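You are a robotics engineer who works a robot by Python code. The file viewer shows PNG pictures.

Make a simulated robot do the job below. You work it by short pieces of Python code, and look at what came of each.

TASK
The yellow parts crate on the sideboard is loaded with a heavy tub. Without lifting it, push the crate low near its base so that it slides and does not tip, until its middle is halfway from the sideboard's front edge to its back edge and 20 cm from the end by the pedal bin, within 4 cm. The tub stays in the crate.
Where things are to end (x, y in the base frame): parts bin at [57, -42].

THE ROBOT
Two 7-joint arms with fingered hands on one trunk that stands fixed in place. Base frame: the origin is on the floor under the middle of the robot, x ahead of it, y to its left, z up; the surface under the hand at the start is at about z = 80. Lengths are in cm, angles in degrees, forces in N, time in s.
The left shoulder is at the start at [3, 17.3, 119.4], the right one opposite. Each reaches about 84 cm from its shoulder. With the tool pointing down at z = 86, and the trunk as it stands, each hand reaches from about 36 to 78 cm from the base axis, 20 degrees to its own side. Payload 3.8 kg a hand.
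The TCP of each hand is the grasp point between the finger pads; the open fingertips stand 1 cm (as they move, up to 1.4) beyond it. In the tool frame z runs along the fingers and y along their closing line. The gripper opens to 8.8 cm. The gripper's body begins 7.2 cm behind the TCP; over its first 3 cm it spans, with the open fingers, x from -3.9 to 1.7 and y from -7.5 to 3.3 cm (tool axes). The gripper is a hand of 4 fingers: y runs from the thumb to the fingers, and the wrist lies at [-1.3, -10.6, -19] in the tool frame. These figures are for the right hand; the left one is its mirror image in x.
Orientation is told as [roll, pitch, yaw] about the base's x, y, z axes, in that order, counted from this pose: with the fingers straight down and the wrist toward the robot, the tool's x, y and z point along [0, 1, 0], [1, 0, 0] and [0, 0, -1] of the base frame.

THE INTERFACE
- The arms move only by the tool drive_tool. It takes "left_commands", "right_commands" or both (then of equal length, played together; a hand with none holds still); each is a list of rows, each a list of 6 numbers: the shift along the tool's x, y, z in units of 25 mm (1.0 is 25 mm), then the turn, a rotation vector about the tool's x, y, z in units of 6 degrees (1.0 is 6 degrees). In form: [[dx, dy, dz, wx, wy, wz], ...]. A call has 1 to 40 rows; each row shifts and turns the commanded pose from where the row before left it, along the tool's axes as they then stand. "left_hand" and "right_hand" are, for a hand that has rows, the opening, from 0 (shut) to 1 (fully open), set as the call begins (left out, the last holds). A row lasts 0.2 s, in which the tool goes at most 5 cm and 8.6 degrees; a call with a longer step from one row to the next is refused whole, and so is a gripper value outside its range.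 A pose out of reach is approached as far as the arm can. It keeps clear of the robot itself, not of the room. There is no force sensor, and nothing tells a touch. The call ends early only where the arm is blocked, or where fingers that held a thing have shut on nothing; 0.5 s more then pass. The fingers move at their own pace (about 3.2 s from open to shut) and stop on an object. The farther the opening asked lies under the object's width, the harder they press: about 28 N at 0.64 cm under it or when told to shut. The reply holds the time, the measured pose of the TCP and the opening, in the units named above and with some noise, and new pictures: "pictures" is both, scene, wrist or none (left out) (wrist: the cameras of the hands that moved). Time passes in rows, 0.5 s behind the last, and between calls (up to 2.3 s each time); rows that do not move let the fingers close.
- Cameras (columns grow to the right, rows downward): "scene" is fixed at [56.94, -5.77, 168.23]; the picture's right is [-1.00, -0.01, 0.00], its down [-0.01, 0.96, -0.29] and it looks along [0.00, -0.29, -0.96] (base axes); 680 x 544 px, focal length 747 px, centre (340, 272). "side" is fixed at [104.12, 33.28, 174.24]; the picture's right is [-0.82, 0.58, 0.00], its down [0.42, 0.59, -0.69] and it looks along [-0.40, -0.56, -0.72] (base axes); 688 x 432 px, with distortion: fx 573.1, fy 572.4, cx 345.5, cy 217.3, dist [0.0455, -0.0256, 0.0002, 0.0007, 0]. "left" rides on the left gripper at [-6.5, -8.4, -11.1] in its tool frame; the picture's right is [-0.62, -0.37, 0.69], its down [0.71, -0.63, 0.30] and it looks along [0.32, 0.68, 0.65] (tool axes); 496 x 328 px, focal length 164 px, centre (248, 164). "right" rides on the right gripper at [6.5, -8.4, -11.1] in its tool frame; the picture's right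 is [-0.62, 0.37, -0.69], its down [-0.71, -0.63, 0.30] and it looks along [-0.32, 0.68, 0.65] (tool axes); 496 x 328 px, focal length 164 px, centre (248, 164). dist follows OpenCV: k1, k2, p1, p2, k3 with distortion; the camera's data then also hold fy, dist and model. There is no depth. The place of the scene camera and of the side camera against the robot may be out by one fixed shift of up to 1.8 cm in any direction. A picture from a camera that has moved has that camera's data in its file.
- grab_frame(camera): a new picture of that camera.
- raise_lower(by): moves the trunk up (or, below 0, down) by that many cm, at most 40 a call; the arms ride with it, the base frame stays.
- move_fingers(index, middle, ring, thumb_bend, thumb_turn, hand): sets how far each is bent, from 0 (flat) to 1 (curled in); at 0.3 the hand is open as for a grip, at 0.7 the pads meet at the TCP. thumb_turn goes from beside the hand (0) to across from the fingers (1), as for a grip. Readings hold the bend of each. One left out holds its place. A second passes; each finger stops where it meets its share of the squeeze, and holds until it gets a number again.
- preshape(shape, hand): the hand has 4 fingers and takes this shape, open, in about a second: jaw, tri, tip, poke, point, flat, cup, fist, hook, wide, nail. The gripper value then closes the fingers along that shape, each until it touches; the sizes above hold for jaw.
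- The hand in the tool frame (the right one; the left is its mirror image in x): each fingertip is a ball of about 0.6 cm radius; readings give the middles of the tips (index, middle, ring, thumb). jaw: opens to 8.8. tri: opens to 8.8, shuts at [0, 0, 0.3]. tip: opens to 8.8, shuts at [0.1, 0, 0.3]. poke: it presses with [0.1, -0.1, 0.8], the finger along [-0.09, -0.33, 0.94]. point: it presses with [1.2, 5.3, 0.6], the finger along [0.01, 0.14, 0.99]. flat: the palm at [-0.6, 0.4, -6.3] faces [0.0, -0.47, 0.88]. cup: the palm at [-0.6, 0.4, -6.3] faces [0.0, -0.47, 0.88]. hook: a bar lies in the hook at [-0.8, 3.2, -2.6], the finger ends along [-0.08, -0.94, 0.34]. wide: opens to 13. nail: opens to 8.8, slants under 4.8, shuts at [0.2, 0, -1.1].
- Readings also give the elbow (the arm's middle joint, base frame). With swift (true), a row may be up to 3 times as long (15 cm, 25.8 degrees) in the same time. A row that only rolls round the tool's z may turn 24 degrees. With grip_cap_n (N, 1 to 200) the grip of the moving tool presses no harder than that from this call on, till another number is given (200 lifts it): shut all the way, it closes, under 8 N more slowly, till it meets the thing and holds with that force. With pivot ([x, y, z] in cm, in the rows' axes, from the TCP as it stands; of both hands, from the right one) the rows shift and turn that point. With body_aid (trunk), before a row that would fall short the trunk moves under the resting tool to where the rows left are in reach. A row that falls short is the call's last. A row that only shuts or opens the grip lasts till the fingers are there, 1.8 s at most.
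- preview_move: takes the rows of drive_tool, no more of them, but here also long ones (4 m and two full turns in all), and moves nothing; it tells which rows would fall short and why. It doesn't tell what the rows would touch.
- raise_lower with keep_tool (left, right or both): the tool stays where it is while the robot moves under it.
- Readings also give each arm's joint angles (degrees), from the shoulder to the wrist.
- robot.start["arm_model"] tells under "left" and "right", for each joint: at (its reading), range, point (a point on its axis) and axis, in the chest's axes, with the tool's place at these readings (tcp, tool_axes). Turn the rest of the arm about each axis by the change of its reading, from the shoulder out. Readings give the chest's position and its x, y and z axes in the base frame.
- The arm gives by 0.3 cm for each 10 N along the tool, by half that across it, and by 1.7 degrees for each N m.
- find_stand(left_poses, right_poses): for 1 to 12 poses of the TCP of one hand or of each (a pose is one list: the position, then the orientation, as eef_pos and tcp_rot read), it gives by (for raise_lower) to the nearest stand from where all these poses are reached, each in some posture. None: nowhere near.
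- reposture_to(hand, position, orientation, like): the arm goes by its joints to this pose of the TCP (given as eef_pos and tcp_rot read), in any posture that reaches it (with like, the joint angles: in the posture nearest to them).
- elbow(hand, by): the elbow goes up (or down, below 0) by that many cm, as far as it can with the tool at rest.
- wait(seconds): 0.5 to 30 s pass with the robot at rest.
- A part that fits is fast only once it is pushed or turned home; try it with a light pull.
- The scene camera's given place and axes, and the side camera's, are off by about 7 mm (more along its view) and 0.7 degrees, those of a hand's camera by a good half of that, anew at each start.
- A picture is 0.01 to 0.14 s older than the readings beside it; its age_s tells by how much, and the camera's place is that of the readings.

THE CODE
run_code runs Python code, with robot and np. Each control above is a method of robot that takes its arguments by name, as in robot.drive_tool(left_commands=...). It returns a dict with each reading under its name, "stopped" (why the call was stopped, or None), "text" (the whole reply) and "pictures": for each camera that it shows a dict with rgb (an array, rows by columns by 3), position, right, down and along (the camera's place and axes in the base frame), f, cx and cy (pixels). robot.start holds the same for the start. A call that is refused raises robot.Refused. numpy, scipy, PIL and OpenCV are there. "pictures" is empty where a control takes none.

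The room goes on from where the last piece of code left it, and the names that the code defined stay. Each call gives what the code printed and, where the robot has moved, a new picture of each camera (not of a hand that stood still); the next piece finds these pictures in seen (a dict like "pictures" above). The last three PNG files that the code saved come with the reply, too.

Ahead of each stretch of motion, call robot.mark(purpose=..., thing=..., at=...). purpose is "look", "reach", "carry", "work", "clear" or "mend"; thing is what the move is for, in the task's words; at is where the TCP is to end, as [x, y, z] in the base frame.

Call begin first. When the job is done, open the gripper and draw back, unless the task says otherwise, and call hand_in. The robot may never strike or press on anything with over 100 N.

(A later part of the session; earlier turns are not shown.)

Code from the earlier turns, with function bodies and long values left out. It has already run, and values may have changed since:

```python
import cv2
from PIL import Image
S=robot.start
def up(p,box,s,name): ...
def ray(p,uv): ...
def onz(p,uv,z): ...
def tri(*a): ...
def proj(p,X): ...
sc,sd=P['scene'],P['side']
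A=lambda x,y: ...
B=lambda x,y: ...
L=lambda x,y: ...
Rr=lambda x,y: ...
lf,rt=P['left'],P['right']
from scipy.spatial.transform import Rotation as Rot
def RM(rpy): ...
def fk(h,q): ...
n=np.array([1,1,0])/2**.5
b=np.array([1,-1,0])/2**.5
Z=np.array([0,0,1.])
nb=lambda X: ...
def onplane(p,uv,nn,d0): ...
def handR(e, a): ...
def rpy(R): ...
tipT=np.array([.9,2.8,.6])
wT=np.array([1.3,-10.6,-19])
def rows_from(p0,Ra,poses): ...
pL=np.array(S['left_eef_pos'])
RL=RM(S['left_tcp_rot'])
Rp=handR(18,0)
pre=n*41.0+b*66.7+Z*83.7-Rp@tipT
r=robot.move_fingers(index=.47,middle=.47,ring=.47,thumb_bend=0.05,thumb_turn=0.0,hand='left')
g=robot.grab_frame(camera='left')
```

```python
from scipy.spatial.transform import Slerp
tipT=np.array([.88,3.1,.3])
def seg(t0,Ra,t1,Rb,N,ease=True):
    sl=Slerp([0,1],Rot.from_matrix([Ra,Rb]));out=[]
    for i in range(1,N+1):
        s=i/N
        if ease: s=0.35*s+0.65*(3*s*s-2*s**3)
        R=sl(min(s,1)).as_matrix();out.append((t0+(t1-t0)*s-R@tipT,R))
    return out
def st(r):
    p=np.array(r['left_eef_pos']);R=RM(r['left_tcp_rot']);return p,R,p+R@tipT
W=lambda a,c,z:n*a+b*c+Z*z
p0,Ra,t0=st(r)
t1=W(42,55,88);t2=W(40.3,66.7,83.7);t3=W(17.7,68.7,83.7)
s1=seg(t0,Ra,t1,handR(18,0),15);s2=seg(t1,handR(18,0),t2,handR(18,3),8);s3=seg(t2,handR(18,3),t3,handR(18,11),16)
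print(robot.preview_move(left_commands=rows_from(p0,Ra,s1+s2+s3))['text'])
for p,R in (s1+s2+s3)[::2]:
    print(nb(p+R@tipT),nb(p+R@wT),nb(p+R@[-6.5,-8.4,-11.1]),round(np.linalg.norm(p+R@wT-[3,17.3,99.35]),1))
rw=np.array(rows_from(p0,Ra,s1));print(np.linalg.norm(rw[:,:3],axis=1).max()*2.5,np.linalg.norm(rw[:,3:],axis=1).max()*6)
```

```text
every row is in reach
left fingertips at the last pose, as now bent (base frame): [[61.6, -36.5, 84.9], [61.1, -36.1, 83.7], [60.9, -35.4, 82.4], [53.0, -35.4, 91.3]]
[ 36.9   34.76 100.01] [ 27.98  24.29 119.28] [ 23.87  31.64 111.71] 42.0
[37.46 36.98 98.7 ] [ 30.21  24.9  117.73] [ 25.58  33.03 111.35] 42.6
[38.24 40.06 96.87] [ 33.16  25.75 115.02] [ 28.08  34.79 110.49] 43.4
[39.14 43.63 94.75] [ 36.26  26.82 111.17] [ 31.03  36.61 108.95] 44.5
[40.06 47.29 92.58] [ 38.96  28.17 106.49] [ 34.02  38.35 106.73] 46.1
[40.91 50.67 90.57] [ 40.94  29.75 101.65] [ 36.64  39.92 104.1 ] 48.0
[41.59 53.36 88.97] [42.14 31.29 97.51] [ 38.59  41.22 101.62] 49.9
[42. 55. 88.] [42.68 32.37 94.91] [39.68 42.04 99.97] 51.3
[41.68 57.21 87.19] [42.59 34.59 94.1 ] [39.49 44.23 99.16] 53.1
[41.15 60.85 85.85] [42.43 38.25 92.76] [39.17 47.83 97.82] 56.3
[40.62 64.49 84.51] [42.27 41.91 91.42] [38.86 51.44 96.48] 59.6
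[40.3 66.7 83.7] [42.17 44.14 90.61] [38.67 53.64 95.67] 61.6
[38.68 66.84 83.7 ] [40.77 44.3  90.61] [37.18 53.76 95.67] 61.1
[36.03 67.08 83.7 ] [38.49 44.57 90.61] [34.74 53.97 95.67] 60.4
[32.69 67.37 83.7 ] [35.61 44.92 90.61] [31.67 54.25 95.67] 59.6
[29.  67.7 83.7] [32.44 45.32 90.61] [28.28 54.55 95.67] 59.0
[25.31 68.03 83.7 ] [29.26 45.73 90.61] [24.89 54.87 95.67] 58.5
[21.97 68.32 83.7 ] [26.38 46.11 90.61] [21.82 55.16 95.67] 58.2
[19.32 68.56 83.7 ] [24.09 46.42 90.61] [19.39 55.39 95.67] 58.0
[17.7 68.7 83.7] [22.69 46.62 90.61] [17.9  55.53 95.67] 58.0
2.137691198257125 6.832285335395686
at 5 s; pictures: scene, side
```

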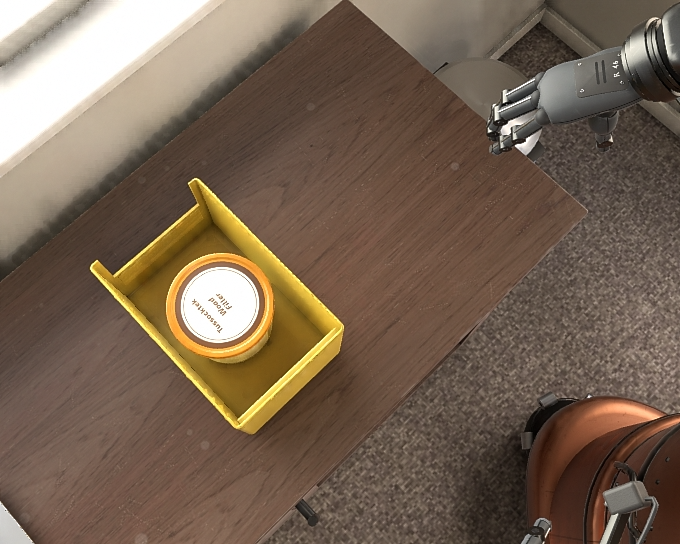

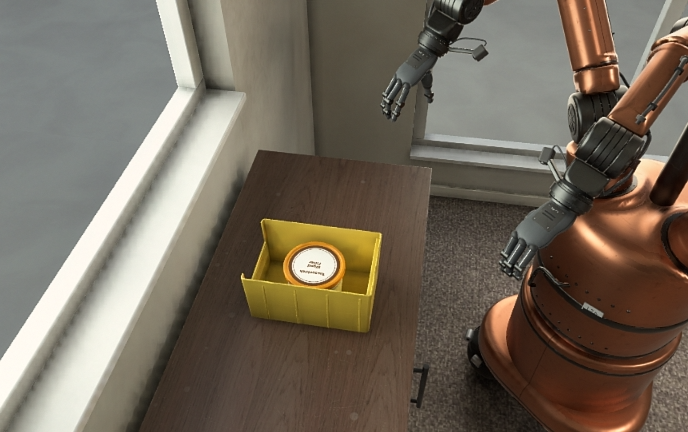

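```python
robot.mark(purpose="reach",thing="yellow parts crate",at=[float(x) for x in s2[-1][0]])
r=robot.drive_tool(left_commands=rows_from(p0,Ra,s1));print(r['text'])
cmd=s1[-1]
def rep(r):
    p,R,t=st(r)
    print('tip',nb(t),'wrist',nb(p+R@wT),'err',nb(p-cmd[0]),Rot.from_matrix(R@cmd[1].T).as_rotvec(degrees=True))
    for t in r['left_fingertips']: print(nb(p+R@np.array(t)))
rep(r)
```

```text
clock: 8.3
left_eef_pos: [65.67, -9.55, 89.32]
left_tcp_rot: [-75.2, 10.9, 9.5]
left_width: 11.92
left_shape: fingers
left_bend: [0.47, 0.47, 0.47, 0.04, 0.0]
left_fingertips: [[-0.53, 3.1, 0.37], [0.89, 3.21, 0.38], [2.26, 3.23, 0.04], [-8.98, -3.68, -7.51]]
left_joint angles: [-32.6, 66.4, -38.5, 83.0, 130.8, 48.9, -46.3]
left_elbow: [29.78, 7.04, 113.92]
right_eef_pos: [38.44, -37.48, 104.46]
right_tcp_rot: [0.1, -0.1, -0.1]
right_width: 8.76
right_shape: jaw
right_bend: [0.3, 0.3, 0.3, 0.3, 0.97]
right_fingertips: [[0.51, 4.91, 0.18], [-0.87, 5.01, 0.3], [-2.29, 5.07, -0.03], [-0.04, -5.01, 0.11]]
right_joint angles: [129.3, 24.7, 124.6, 111.8, -42.7, 46.8, 3.6]
right_elbow: [-2.29, -37.72, 124.44]
left joints allow a turn about the tool's z of: [90.0, -80.0]
trunk travel left (down, up): [0.0, 59.0]
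chest position: [-0.02, 0.03, 99.34]
chest axes: [[1.0, 0.0, -0.0002], [0.0, 1.0, 0.0002], [0.0002, -0.0002, 1.0]]
tip [41.98 54.91 87.82] wrist [42.62 32.31 94.86] err [-0.02 -0.08 -0.17] [0.22 0.21 0.11]
[41.94 55.4  89.14]
[42.02 55.03 87.77]
[42.24 54.35 86.55]
[ 41.26  48.21 100.43]
at 8 s; pictures: scene, left, side
```

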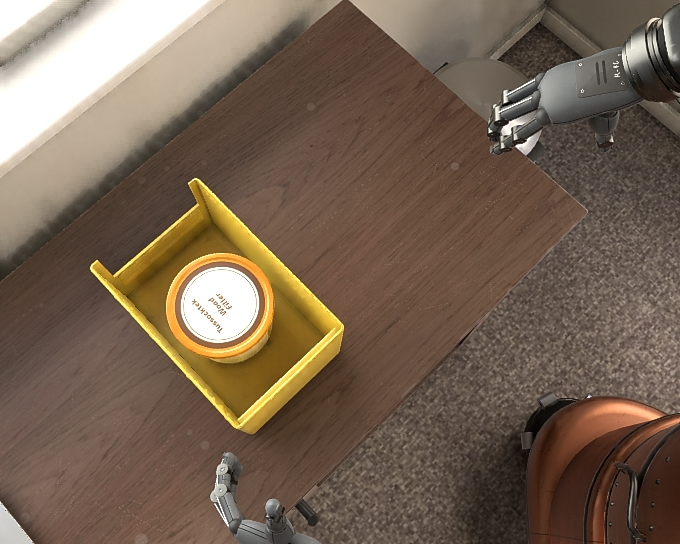

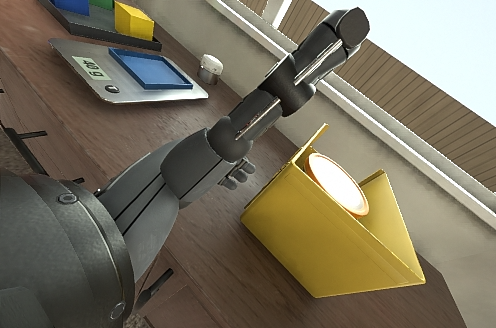

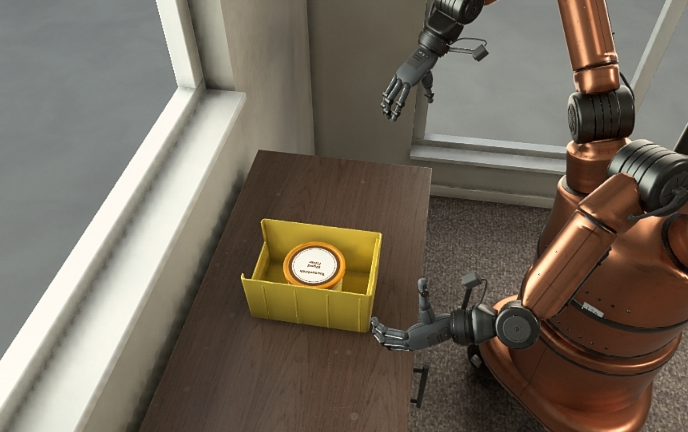

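```python
Q=dict(seen)
up(Q['left'],(140,0,440,310),4,'a.png')
up(Q['scene'],(190,400,340,544),7,'b.png')
up(Q['side'],(340,250,550,370),6,'c.png')
```

```text
at 8 s; pictures: a.png, b.png, c.png
```

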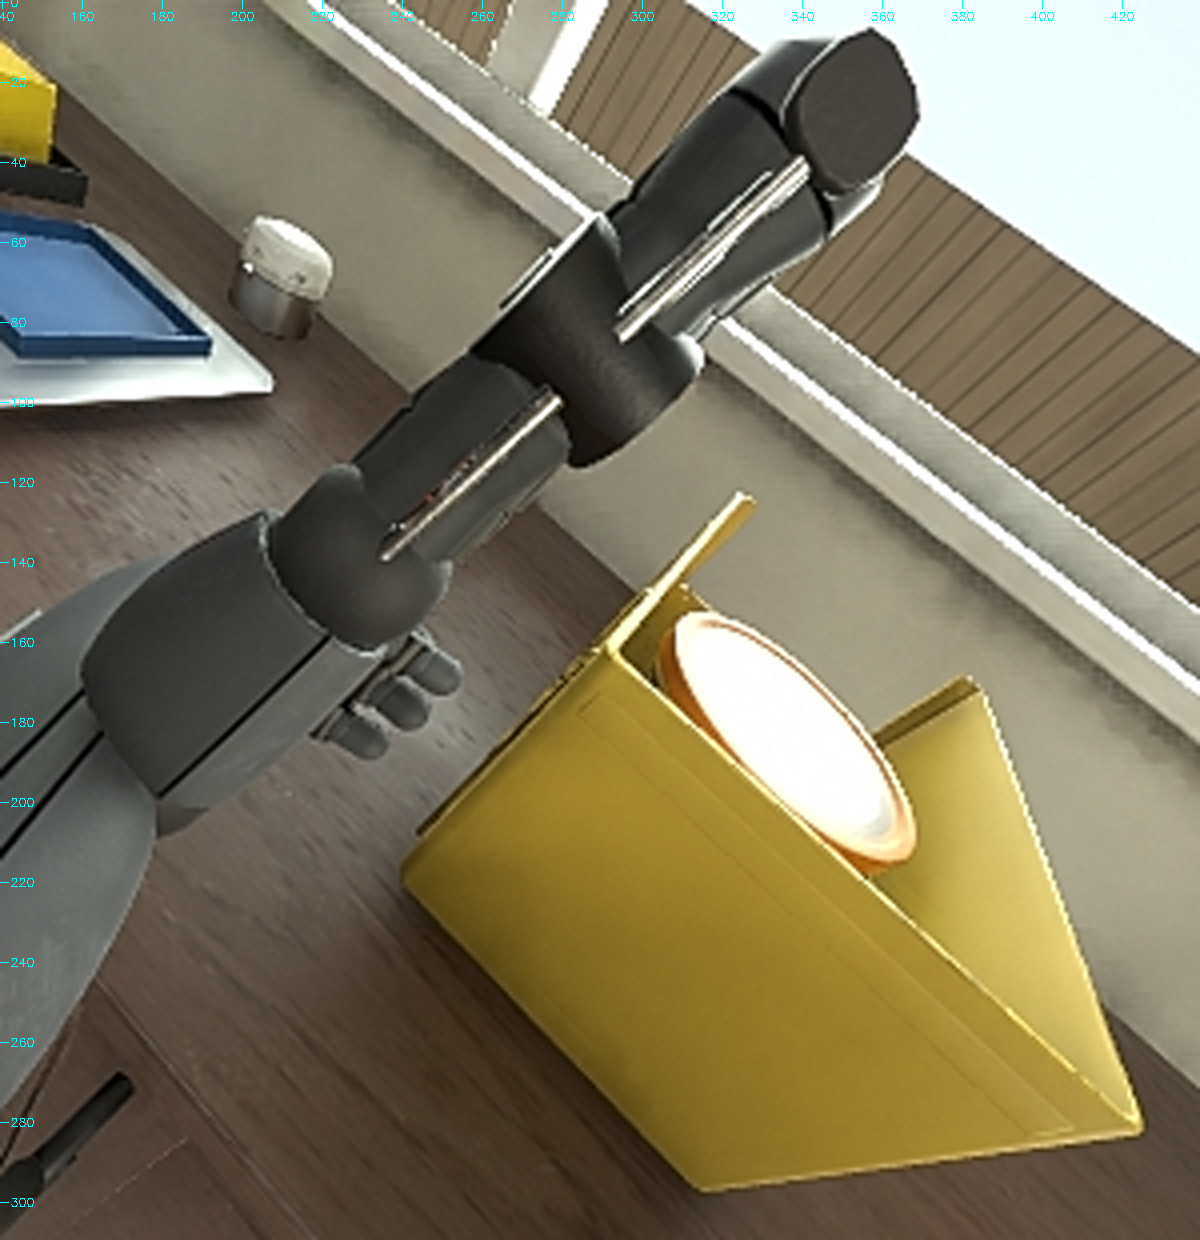

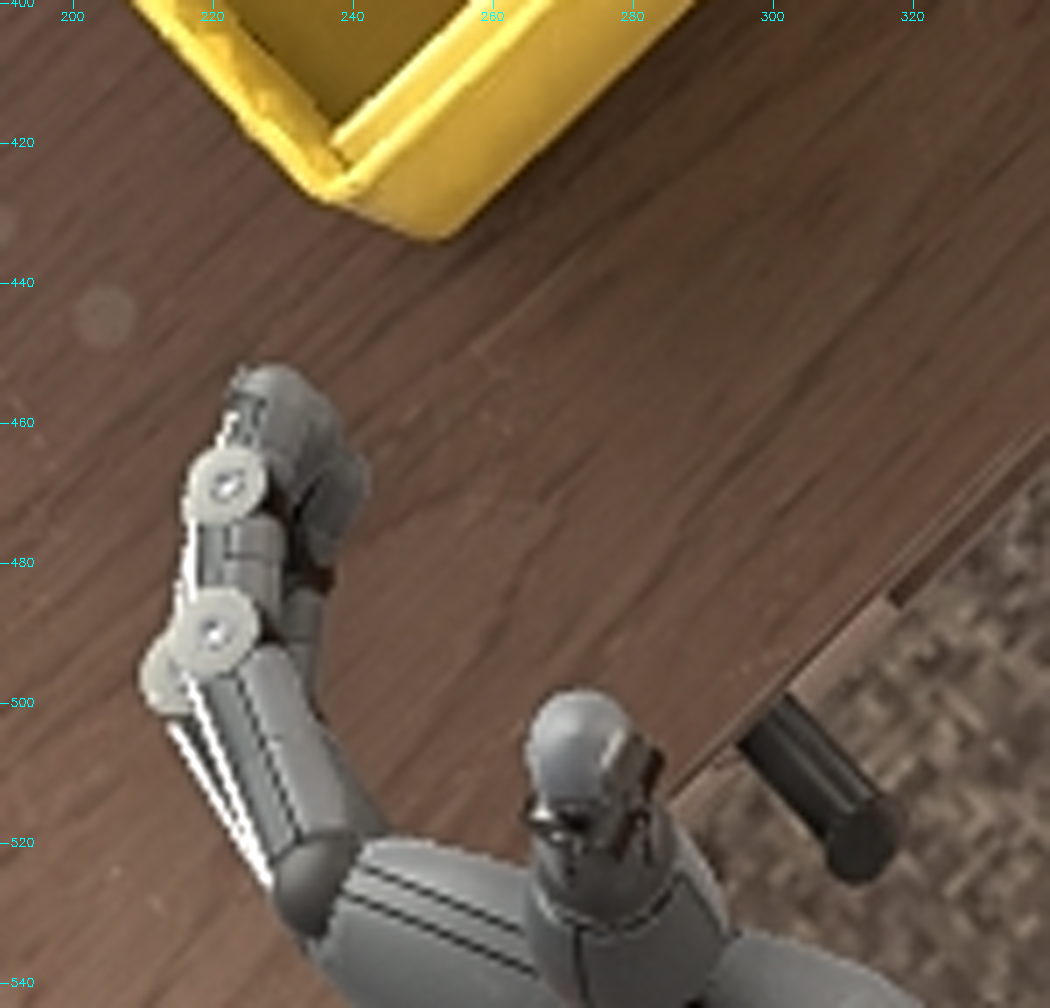

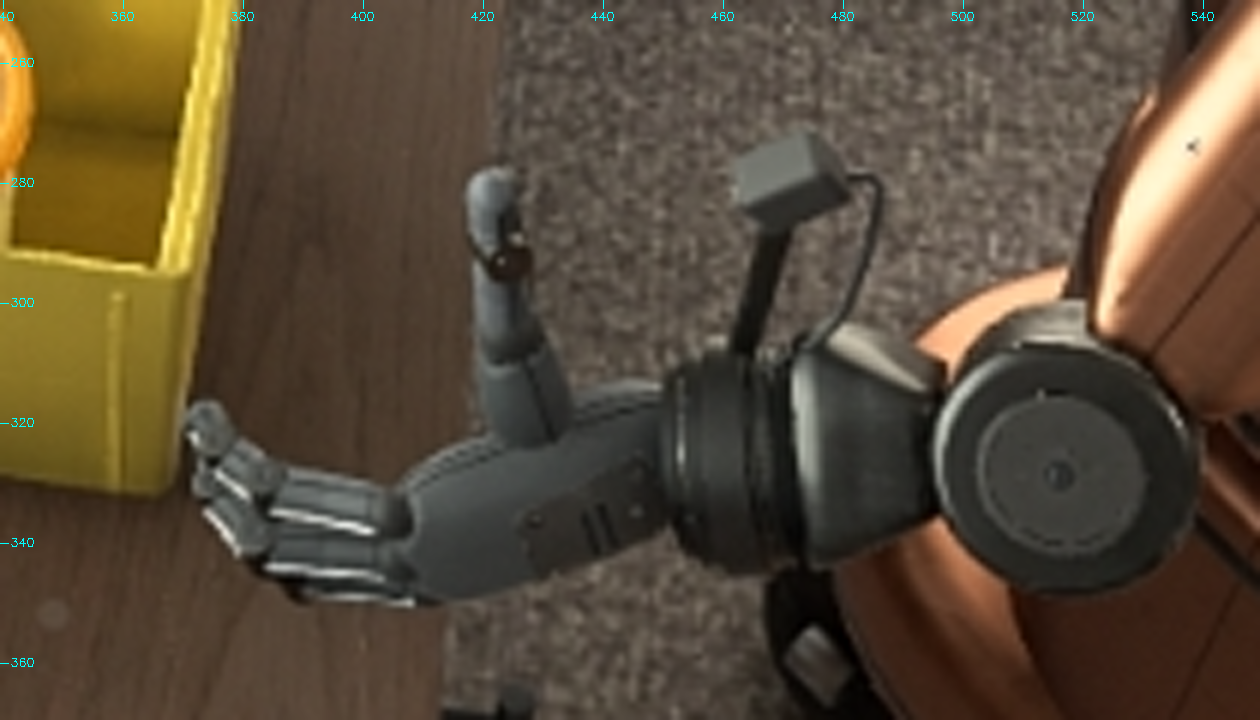

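```python
L2=lambda x,y:(140+x/4-.5,y/4-.5)
A2=lambda x,y:(190+x/7-.5,400+y/7-.5)
B2=lambda x,y:(340+x/6-.5,250+y/6-.5)
l2=Q['left']
def pr(nm,x): print(nm,nb(x[0]),x[1])
pr('near-front top',tri((lf,L(430,353)),(rt,Rr(511,115)),(l2,L2(607,650))))
pr('far-front top',tri((lf,L(948,72)),(rt,Rr(541,400)),(l2,L2(1143,1133))))
pr('near-front bot',tri((lf,L(585,521)),(rt,Rr(414,325)),(l2,L2(398,876))))
pr('far-front bot',tri((lf,L(990,390)),(rt,Rr(428,560)),(l2,L2(700,1192))))
pr('near-back top',tri((rt,Rr(877,362)),(l2,L2(738,490))))
pr('far-back top',tri((rt,Rr(920,567)),(l2,L2(985,692))))
p,R,t=st(r)
pr('index tip',tri((sc,A2(278,402)),(sd,B2(205,420))))
pr('thumb tip',tri((sc,A2(582,742)),(sd,B2(493,192))))
off=np.array([0,0,-1.0])
for nm,a,c in [('ip',L2(590,340),B2(505,260)),('mcp',L2(360,560),B2(508,345)),('base',L2(170,730),B2(535,420))]:
    x=tri((l2,a),(dict(sd,position=sd['position']+off),c));print(nm,nb(x[0]),x[1],R.T@(x[0]-p))
def handR2(e,a,ro):
    R=handR(e,a);h=R@[0,.6022,.7984]
    return Rot.from_rotvec(-h*np.radians(ro)).as_matrix()@R
th=[(np.array([-.8,-3.2,-9.3])*(1-s)+np.array([-8.98,-3.68,-7.51])*s,1.3 if s<.45 else .85) for s in np.linspace(0,1,7)]
for e,a,ro in [(18,5,10),(18,7,12),(18,12,10)]:
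    Rx=handR2(e,a,ro);px=W(38.9,66.9,83.7)-Rx@tipT
    print(e,a,ro,'reach',np.linalg.norm(px+Rx@wT-[3,17.3,99.35]),'cam',nb(px+Rx@[-6.5,-8.4,-11.1]))
    print([nb(px+Rx@np.array(f)) for f in r['left_fingertips'][:3]])
    print([nb(px+Rx@c)-[rad,0,0] for c,rad in th])
```

```text
near-front top [39.16 56.47 92.45] [0.18 0.21 0.24]
far-front top [24.5  56.56 92.45] [0.07 0.24 0.25]
near-front bot [38.66 56.72 80.31] [0.29 0.31 0.33]
far-front bot [24.73 56.86 80.15] [0.22 0.33 0.31]
near-back top [39.65 79.7  92.51] [0.23 0.23]
far-back top [24.68 79.21 92.62] [0.3 0.3]
index tip [41.36 54.89 90.43] [0.2 0.2]
thumb tip [ 40.66  47.76 101.84] [0.2 0.2]
ip [41.31 47.05 98.98] [0.11 0.11] [-7.25 -4.02 -8.06]
mcp [41.99 46.75 96.28] [0.23 0.23] [-4.59 -3.14 -8.02]
base [42.47 45.76 93.58] [0.21 0.21] [-1.71 -2.81 -8.38]
18 5 10 reach 61.50113526015993 cam [39.03 53.99 95.95]
[array([39.06, 67.4 , 85.01]), array([38.93, 67.02, 83.64]), array([38.97, 66.35, 82.4 ])]
[array([39.54, 56.6 , 88.69]), array([39.48, 57.21, 89.95]), array([39.42, 57.82, 91.21]), array([39.82, 58.42, 92.47]), array([39.76, 59.03, 93.72]), array([39.71, 59.63, 94.98]), array([39.65, 60.24, 96.24])]
18 7 12 reach 61.92943265182233 cam [39.74 54.04 95.98]
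[array([39.09, 67.41, 85.  ]), array([38.92, 67.02, 83.64]), array([38.94, 66.34, 82.4 ])]
[array([39.95, 56.67, 88.66]), array([39.92, 57.28, 89.91]), array([39.89, 57.89, 91.17]), array([40.31, 58.5 , 92.43]), array([40.28, 59.11, 93.69]), array([40.25, 59.72, 94.94]), array([40.22, 60.33, 96.2 ])]
18 12 10 reach 63.16957858005212 cam [40.6  54.1  95.95]
[array([39.  , 67.42, 85.01]), array([38.91, 67.02, 83.64]), array([39.03, 66.36, 82.4 ])]
[array([40.78, 56.92, 88.69]), array([40.65, 57.51, 89.95]), array([40.52, 58.11, 91.21]), array([40.84, 58.7 , 92.47]), array([40.71, 59.29, 93.72]), array([40.58, 59.89, 94.98]), array([40.45, 60.48, 96.24])]
at 8 s; pictures: none, as the robot has not moved
```

```python
tc=cmd[0]+cmd[1]@tipT
t2=W(41.0,67.0,83.6);R2=handR2(17,1.5,11)
s2=seg(tc,cmd[1],t2,R2,9)
print([round(np.linalg.norm(p+R@wT-[3,17.3,99.35]),1) for p,R in s2])
pv=robot.preview_move(left_commands=rows_from(*cmd,s2))['text'];print(pv)
if pv.startswith('every row'):
    robot.mark(purpose="reach",thing="yellow parts crate",at=[float(x) for x in s2[-1][0]])
    r=robot.drive_tool(left_commands=rows_from(*cmd,s2));print(r['text']);cmd=s2[-1];rep(r)
```

```text
[np.float64(51.9), np.float64(52.9), np.float64(54.2), np.float64(55.6), np.float64(57.2), np.float64(58.7), np.float64(60.0), np.float64(61.1), np.float64(61.8)]
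every row is in reach
left fingertips at the last pose, as now bent (base frame): [[76.8, -18.5, 84.9], [76.4, -18.4, 83.5], [75.9, -17.9, 82.3], [72.3, -12.5, 96.0]]
clock: 10.5
left_eef_pos: [73.68, -18.57, 85.43]
left_tcp_rot: [-82.1, 19.0, 9.3]
left_width: 11.92
left_shape: fingers
left_bend: [0.47, 0.47, 0.47, 0.04, 0.0]
left_fingertips: [[-0.53, 3.1, 0.37], [0.89, 3.21, 0.38], [2.26, 3.23, 0.04], [-8.98, -3.68, -7.51]]
left_joint angles: [-22.1, 93.1, -35.8, 28.6, 112.2, 31.9, -4.3]
left_elbow: [33.43, 6.23, 98.55]
right_eef_pos: [38.44, -37.49, 104.46]
right_tcp_rot: [0.1, -0.1, -0.1]
right_width: 8.76
right_shape: jaw
right_bend: [0.3, 0.3, 0.3, 0.3, 0.97]
right_fingertips: [[0.51, 4.91, 0.18], [-0.87, 5.01, 0.3], [-2.29, 5.07, -0.03], [-0.04, -5.01, 0.11]]
right_joint angles: [129.3, 24.7, 124.6, 111.8, -42.7, 46.9, 3.6]
right_elbow: [-1.96, -37.83, 123.99]
left joints allow a turn about the tool's z of: [20.0, 0.0]
trunk travel left (down, up): [0.0, 59.0]
chest position: [-0.02, 0.02, 99.29]
chest axes: [[1.0, 0.0, -0.0002], [0.0, 1.0, 0.0002], [0.0002, -0.0002, 1.0]]
tip [41.   66.91 83.56] wrist [42.27 44.21 90.13] err [ 0.01 -0.08 -0.03] [ 0.34  0.29 -0.19]
[41.22 67.39 84.87]
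[41.04 67.03 83.5 ]
[41.01 66.37 82.26]
[42.39 60.05 96.01]
at 10 s; pictures: scene, left, side
```

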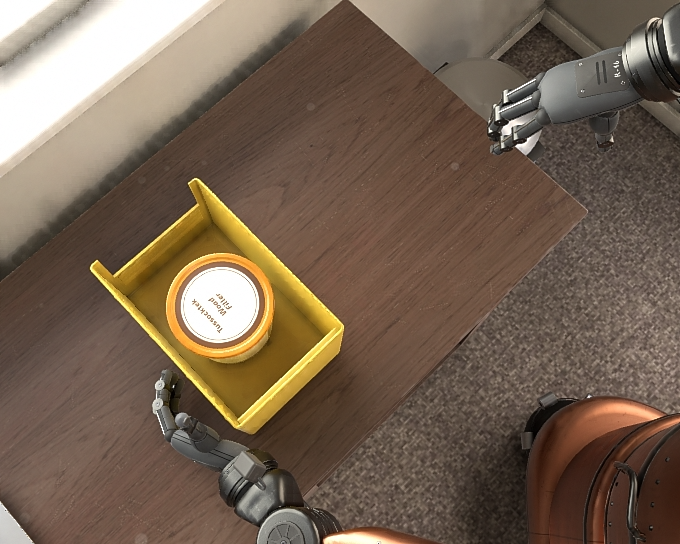

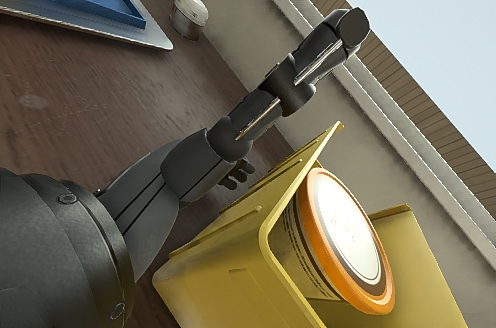

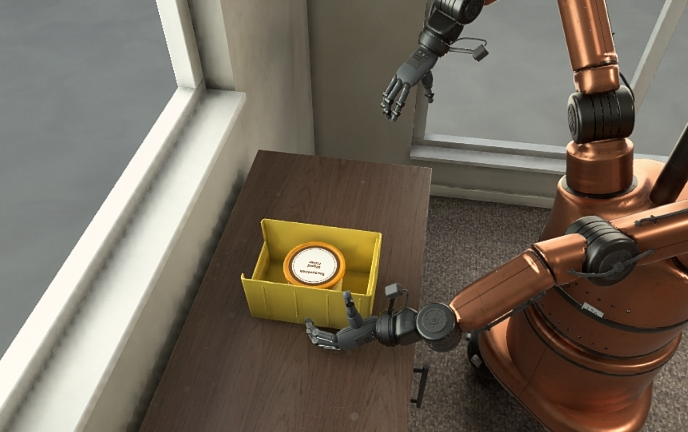

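```python
def pose(nn,bb,a,z=83.6,ro=10):
    R=handR2(17,a,ro);return W(nn,bb,z)-R@tipT,R
ns=[40.5,39.9,39.4,38.8,38.1,37.3,36.4,35.5,34.6,33.7,32.9,32.4]
s3=[pose(x,np.interp(-x,[-41,-39.4,-32.4],[67.0,67.1,67.9]),np.interp(-x,[-41,-39.4,-37.3,-32.4],[1.5,5.5,7.5,10.5]),ro=np.interp(-x,[-41,-32.4],[11,9])) for x in ns]
print([round(float(np.linalg.norm(p+R@wT-[3,17.3,99.35])),1) for p,R in s3])
pv=robot.preview_move(left_commands=rows_from(*cmd,s3))['text'];print(pv)
if pv.startswith('every row'):
    robot.mark(purpose="work",thing="yellow parts crate",at=[float(x) for x in pose(17.8,69.2,11)[0]])
    r=robot.drive_tool(left_commands=rows_from(*cmd,s3));print(r['text']);cmd=s3[-1];rep(r)
```

```text
[61.8, 61.9, 62.0, 61.9, 61.8, 61.7, 61.6, 61.4, 61.2, 61.1, 61.0, 60.9]
every row is in reach
left fingertips at the last pose, as now bent (base frame): [[71.2, -25.3, 84.9], [70.9, -25.2, 83.5], [70.5, -24.5, 82.3], [67.6, -18.8, 96.1]]
clock: 13.3
left_eef_pos: [68.47, -24.69, 85.31]
left_tcp_rot: [-81.0, 17.3, 0.6]
left_width: 11.79
left_shape: fingers
left_bend: [0.49, 0.47, 0.49, 0.04, 0.0]
left_fingertips: [[-0.48, 2.82, 0.4], [0.9, 3.1, 0.52], [2.44, 2.91, 0.07], [-8.98, -3.68, -7.51]]
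left_joint angles: [-28.3, 90.3, -31.3, 38.3, 114.2, 36.2, -15.3]
left_elbow: [32.31, 3.44, 101.19]
right_eef_pos: [38.41, -37.61, 104.41]
right_tcp_rot: [0.1, -0.1, -0.1]
right_width: 8.76
right_shape: jaw
right_bend: [0.3, 0.3, 0.3, 0.3, 0.97]
right_fingertips: [[0.51, 4.91, 0.18], [-0.87, 5.01, 0.3], [-2.29, 5.07, -0.03], [-0.04, -5.01, 0.11]]
right_joint angles: [129.3, 24.7, 124.7, 111.8, -42.6, 46.9, 3.7]
right_elbow: [-2.2, -37.94, 124.14]
left joints allow a turn about the tool's z of: [30.0, -10.0]
trunk travel left (down, up): [0.0, 59.0]
chest position: [0.02, 0.04, 99.29]
chest axes: [[1.0, 0.0, -0.0006], [0.0, 1.0, 0.0], [0.0006, 0.0, 1.0]]
tip [32.77 67.87 83.51] wrist [37.36 45.59 90.07] err [ 0.35 -0.01 -0.08] [0.35 0.11 0.36]
[32.64 68.18 84.86]
[32.6  68.01 83.46]
[32.65 67.09 82.13]
[34.79 61.21 95.99]
at 13 s; pictures: scene, left, side
```

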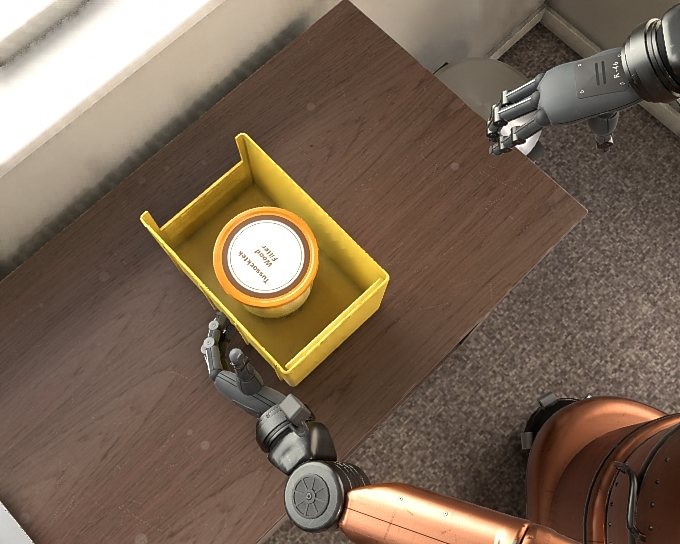

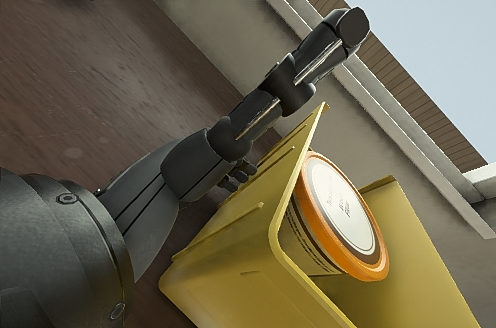

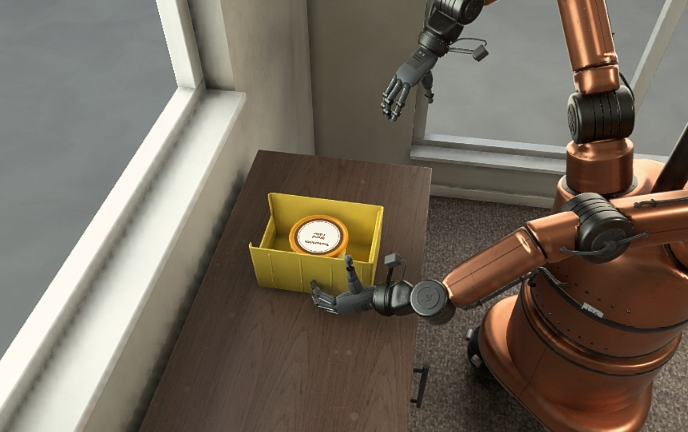

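```python
def crate(p):
    im=p['rgb'].astype(int)
    m=((im[...,1]-im[...,2]>55)&(im[...,0]>90)&(im[...,1]>0.72*im[...,0])).astype(np.uint8)
    m=cv2.morphologyEx(m,cv2.MORPH_OPEN,np.ones((2,2)))
    k,lab,stt,_=cv2.connectedComponentsWithStats(m)
    ys,xs=np.nonzero(lab==1+np.argmax(stt[1:,4]))
    hull=cv2.convexHull(np.c_[xs,ys].astype(np.int32))[:,0]
    out={}
    for nm,d in dict(fb=(0,-1),ff=(1,-.5),nbk=(-1,0)).items():
        uv=hull[np.argmax(hull@np.array(d))];out[nm]=onz(p,uv,93.65)
    c=(out['ff']+out['nbk'])/2;e=out['fb']-out['ff']
    return c,nb(c),np.degrees(np.arctan2(e[1],e[0]))
print(crate(sc));print(crate(seen['scene']))
```

```text
(array([ 69.92, -25.57,  93.65]), array([31.36, 67.52, 93.65]), np.float64(-44.77198750308975))
(array([ 65.22, -31.06,  93.65]), array([24.16, 68.08, 93.65]), np.float64(-45.449842100648794))
at 13 s; pictures: none, as the robot has not moved
```

```python
tc=cmd[0]+cmd[1]@tipT
s4=seg(tc,cmd[1],W(32.4-14.15,67.9+1.25,83.6),handR2(17,13,9),16)
pv=robot.preview_move(left_commands=rows_from(*cmd,s4))['text'];print(pv)
if pv.startswith('every row'):
    robot.mark(purpose="work",thing="yellow parts crate",at=[float(x) for x in s4[-1][0]])
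    r=robot.drive_tool(left_commands=rows_from(*cmd,s4),pictures='scene');print(r['text']);cmd=s4[-1];rep(r)
    print(crate(r['pictures']['scene']))
```

```text
every row is in reach
left fingertips at the last pose, as now bent (base frame): [[61.8, -36.1, 85.0], [61.6, -36.1, 83.6], [61.0, -35.4, 82.3], [58.7, -29.6, 96.0]]
clock: 17.1
left_eef_pos: [59.27, -35.44, 85.23]
left_tcp_rot: [-81.2, 17.2, -1.9]
left_width: 11.82
left_shape: fingers
left_bend: [0.5, 0.47, 0.47, 0.03, 0.0]
left_fingertips: [[-0.48, 2.82, 0.4], [0.52, 3.02, 0.65], [2.25, 3.18, -0.04], [-8.98, -3.68, -7.51]]
left_joint angles: [-42.7, 87.7, -26.7, 52.9, 133.2, 31.7, -33.8]
left_elbow: [27.76, -2.71, 104.77]
right_eef_pos: [38.41, -37.62, 104.41]
right_tcp_rot: [0.1, -0.1, -0.1]
right_width: 8.76
right_shape: jaw
right_bend: [0.3, 0.3, 0.3, 0.3, 0.97]
right_fingertips: [[0.51, 4.91, 0.18], [-0.87, 5.01, 0.3], [-2.29, 5.07, -0.03], [-0.04, -5.01, 0.11]]
right_joint angles: [129.3, 24.7, 124.7, 111.7, -42.6, 47.0, 3.7]
right_elbow: [-2.02, -38.04, 124.11]
left joints allow a turn about the tool's z of: [50.0, -10.0]
trunk travel left (down, up): [0.0, 59.0]
chest position: [0.02, 0.03, 99.28]
chest axes: [[1.0, 0.0, -0.0006], [0.0, 1.0, 0.0001], [0.0006, -0.0001, 1.0]]
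tip [18.57 69.05 83.44] wrist [24.11 46.96 89.91] err [ 0.3  -0.09 -0.16] [0.16 0.01 0.42]
[18.43 69.35 84.79]
[18.29 69.33 83.75]
[18.76 68.45 82.17]
[20.89 62.44 95.89]
(array([ 55.68, -41.61,  93.65]), array([ 9.95, 68.8 , 93.65]), np.float64(-46.88584049494576))
at 17 s; pictures: scene, left, side
```

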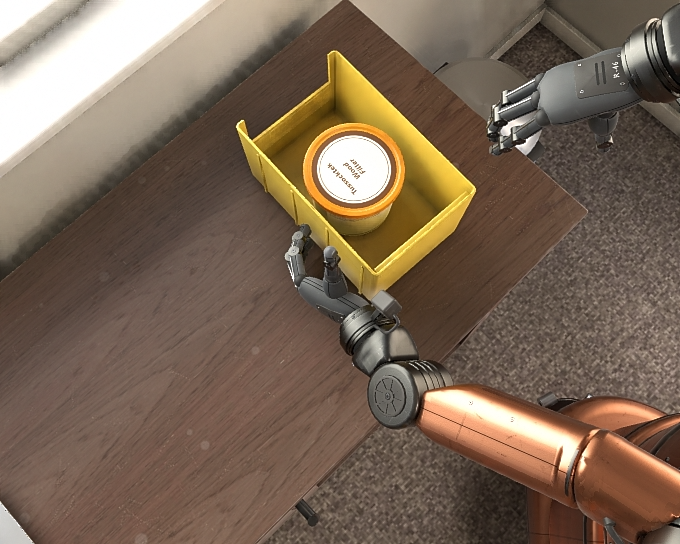

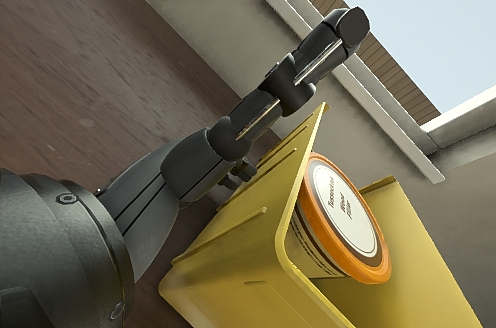

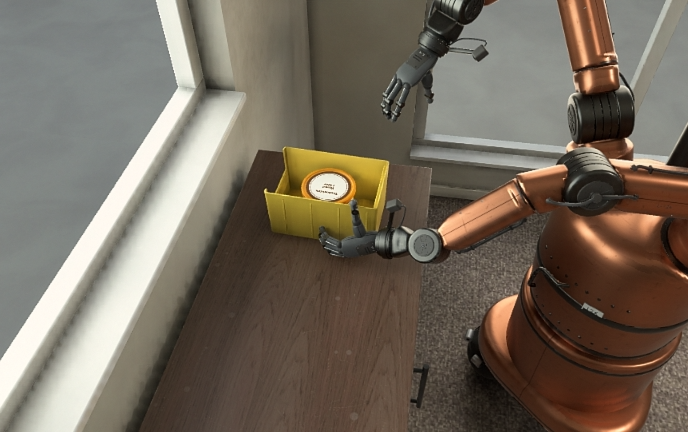

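```python
tc=cmd[0]+cmd[1]@tipT
ta=W(25.5,66.0,87.0);tb=W(32,55,99)
s5=seg(tc,cmd[1],ta,cmd[1],5);s6=seg(ta,cmd[1],tb,cmd[1],11)
pv=robot.preview_move(left_commands=rows_from(*cmd,s5+s6))['text'];print(pv)
if pv.startswith('every row'):
    robot.mark(purpose="clear",thing="yellow parts crate",at=[float(x) for x in s6[-1][0]])
    r=robot.drive_tool(left_commands=rows_from(*cmd,s5));cmd=s5[-1];print(r['stopped'])
    if not r['stopped']:
        r=robot.drive_tool(left_commands=rows_from(*cmd,s6),left_hand=1.0,pictures='scene');cmd=s6[-1];print(r['text']);rep(r)
        c=crate(r['pictures']['scene']);print(c)
        f0=onz(sc,(587,210),81.5);b0=onz(sc,(346,-1),81.5);f1=onz(sc,(258,544),81.5);b1=onz(sc,(0,282),81.5)
        dl=lambda a,b_:abs(np.cross(b_-a,c[0]-a)[2])/np.linalg.norm(b_-a)
        print('to end',dl(f0,b0),'to front',dl(f0,f1),'to back',dl(b0,b1))
```

```text
every row is in reach
left fingertips at the last pose, as now bent (base frame): [[61.6, -16.5, 100.4], [61.4, -16.5, 99.2], [61.1, -15.7, 97.7], [58.5, -9.8, 111.5]]
None
clock: 21.1
left_eef_pos: [58.81, -15.93, 100.74]
left_tcp_rot: [-81.4, 17.2, -2.2]
left_width: 8.25
left_shape: jaw
left_bend: [0.3, 0.3, 0.3, 0.35, 0.97]
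left_fingertips: [[-0.52, 5.01, 0.23], [0.84, 4.93, 0.26], [2.42, 5.12, 0.05], [0.02, -5.02, 0.09]]
left_joint angles: [-41.3, 52.4, -35.9, 88.9, 113.7, 48.0, -28.6]
left_elbow: [24.75, 7.88, 121.63]
right_eef_pos: [38.37, -37.62, 104.42]
right_tcp_rot: [0.1, -0.1, -0.1]
right_width: 8.76
right_shape: jaw
right_bend: [0.3, 0.3, 0.3, 0.3, 0.97]
right_fingertips: [[0.51, 4.91, 0.18], [-0.87, 5.01, 0.3], [-2.29, 5.07, -0.03], [-0.04, -5.01, 0.11]]
right_joint angles: [129.3, 24.7, 124.6, 111.8, -42.7, 46.9, 3.7]
right_elbow: [-2.01, -37.92, 123.93]
left joints allow a turn about the tool's z of: [110.0, -80.0]
trunk travel left (down, up): [0.0, 59.0]
chest position: [-0.02, 0.03, 99.33]
chest axes: [[1.0, 0.0, -0.0002], [0.0, 1.0, 0.0001], [0.0002, -0.0001, 1.0]]
tip [32.03 54.94 98.95] wrist [ 37.68  32.86 105.36] err [ 0.02 -0.06 -0.05] [-0.03  0.01  0.18]
[33.44 56.67 99.72]
[33.25 56.21 98.45]
[33.39 55.7  96.93]
[ 26.99  49.38 102.19]
(array([ 55.57, -41.25,  93.65]), array([10.13, 68.46, 93.65]), np.float64(-47.10459174474055))
to end 20.091164810763612 to front 21.143855407687415 to back 22.101328764887032
at 21 s; pictures: scene, left, side
```

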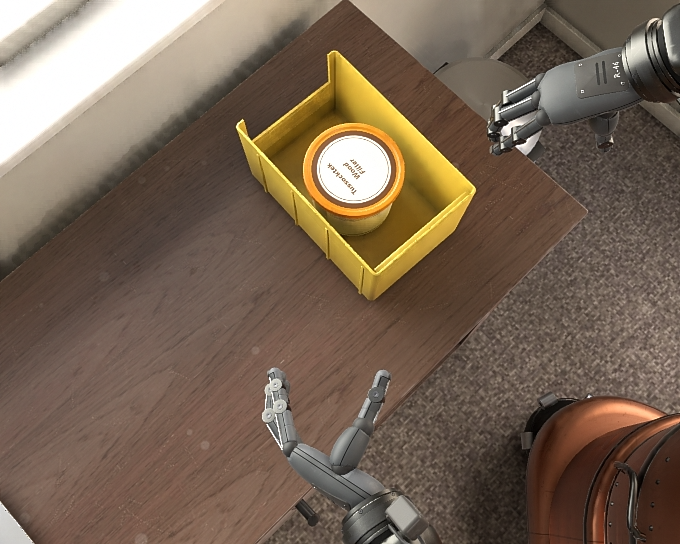

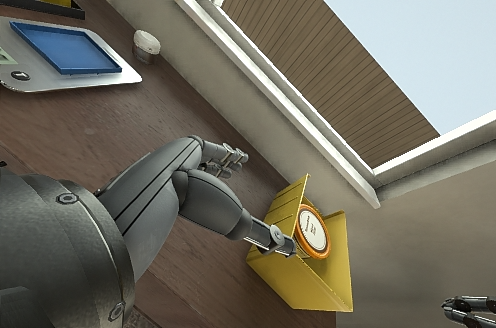

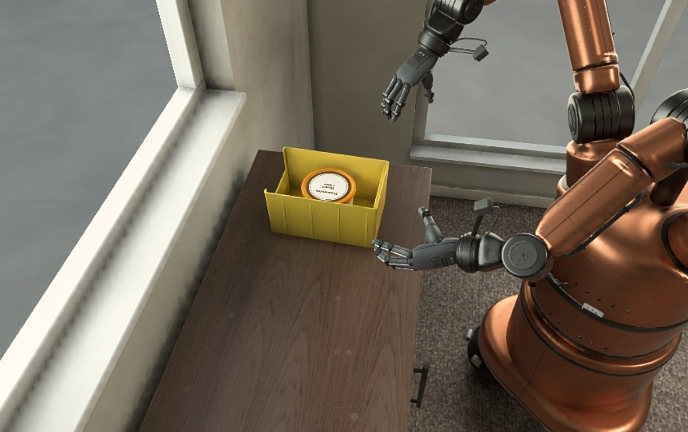

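Request:
hand_in()

```text
Handed in.
```

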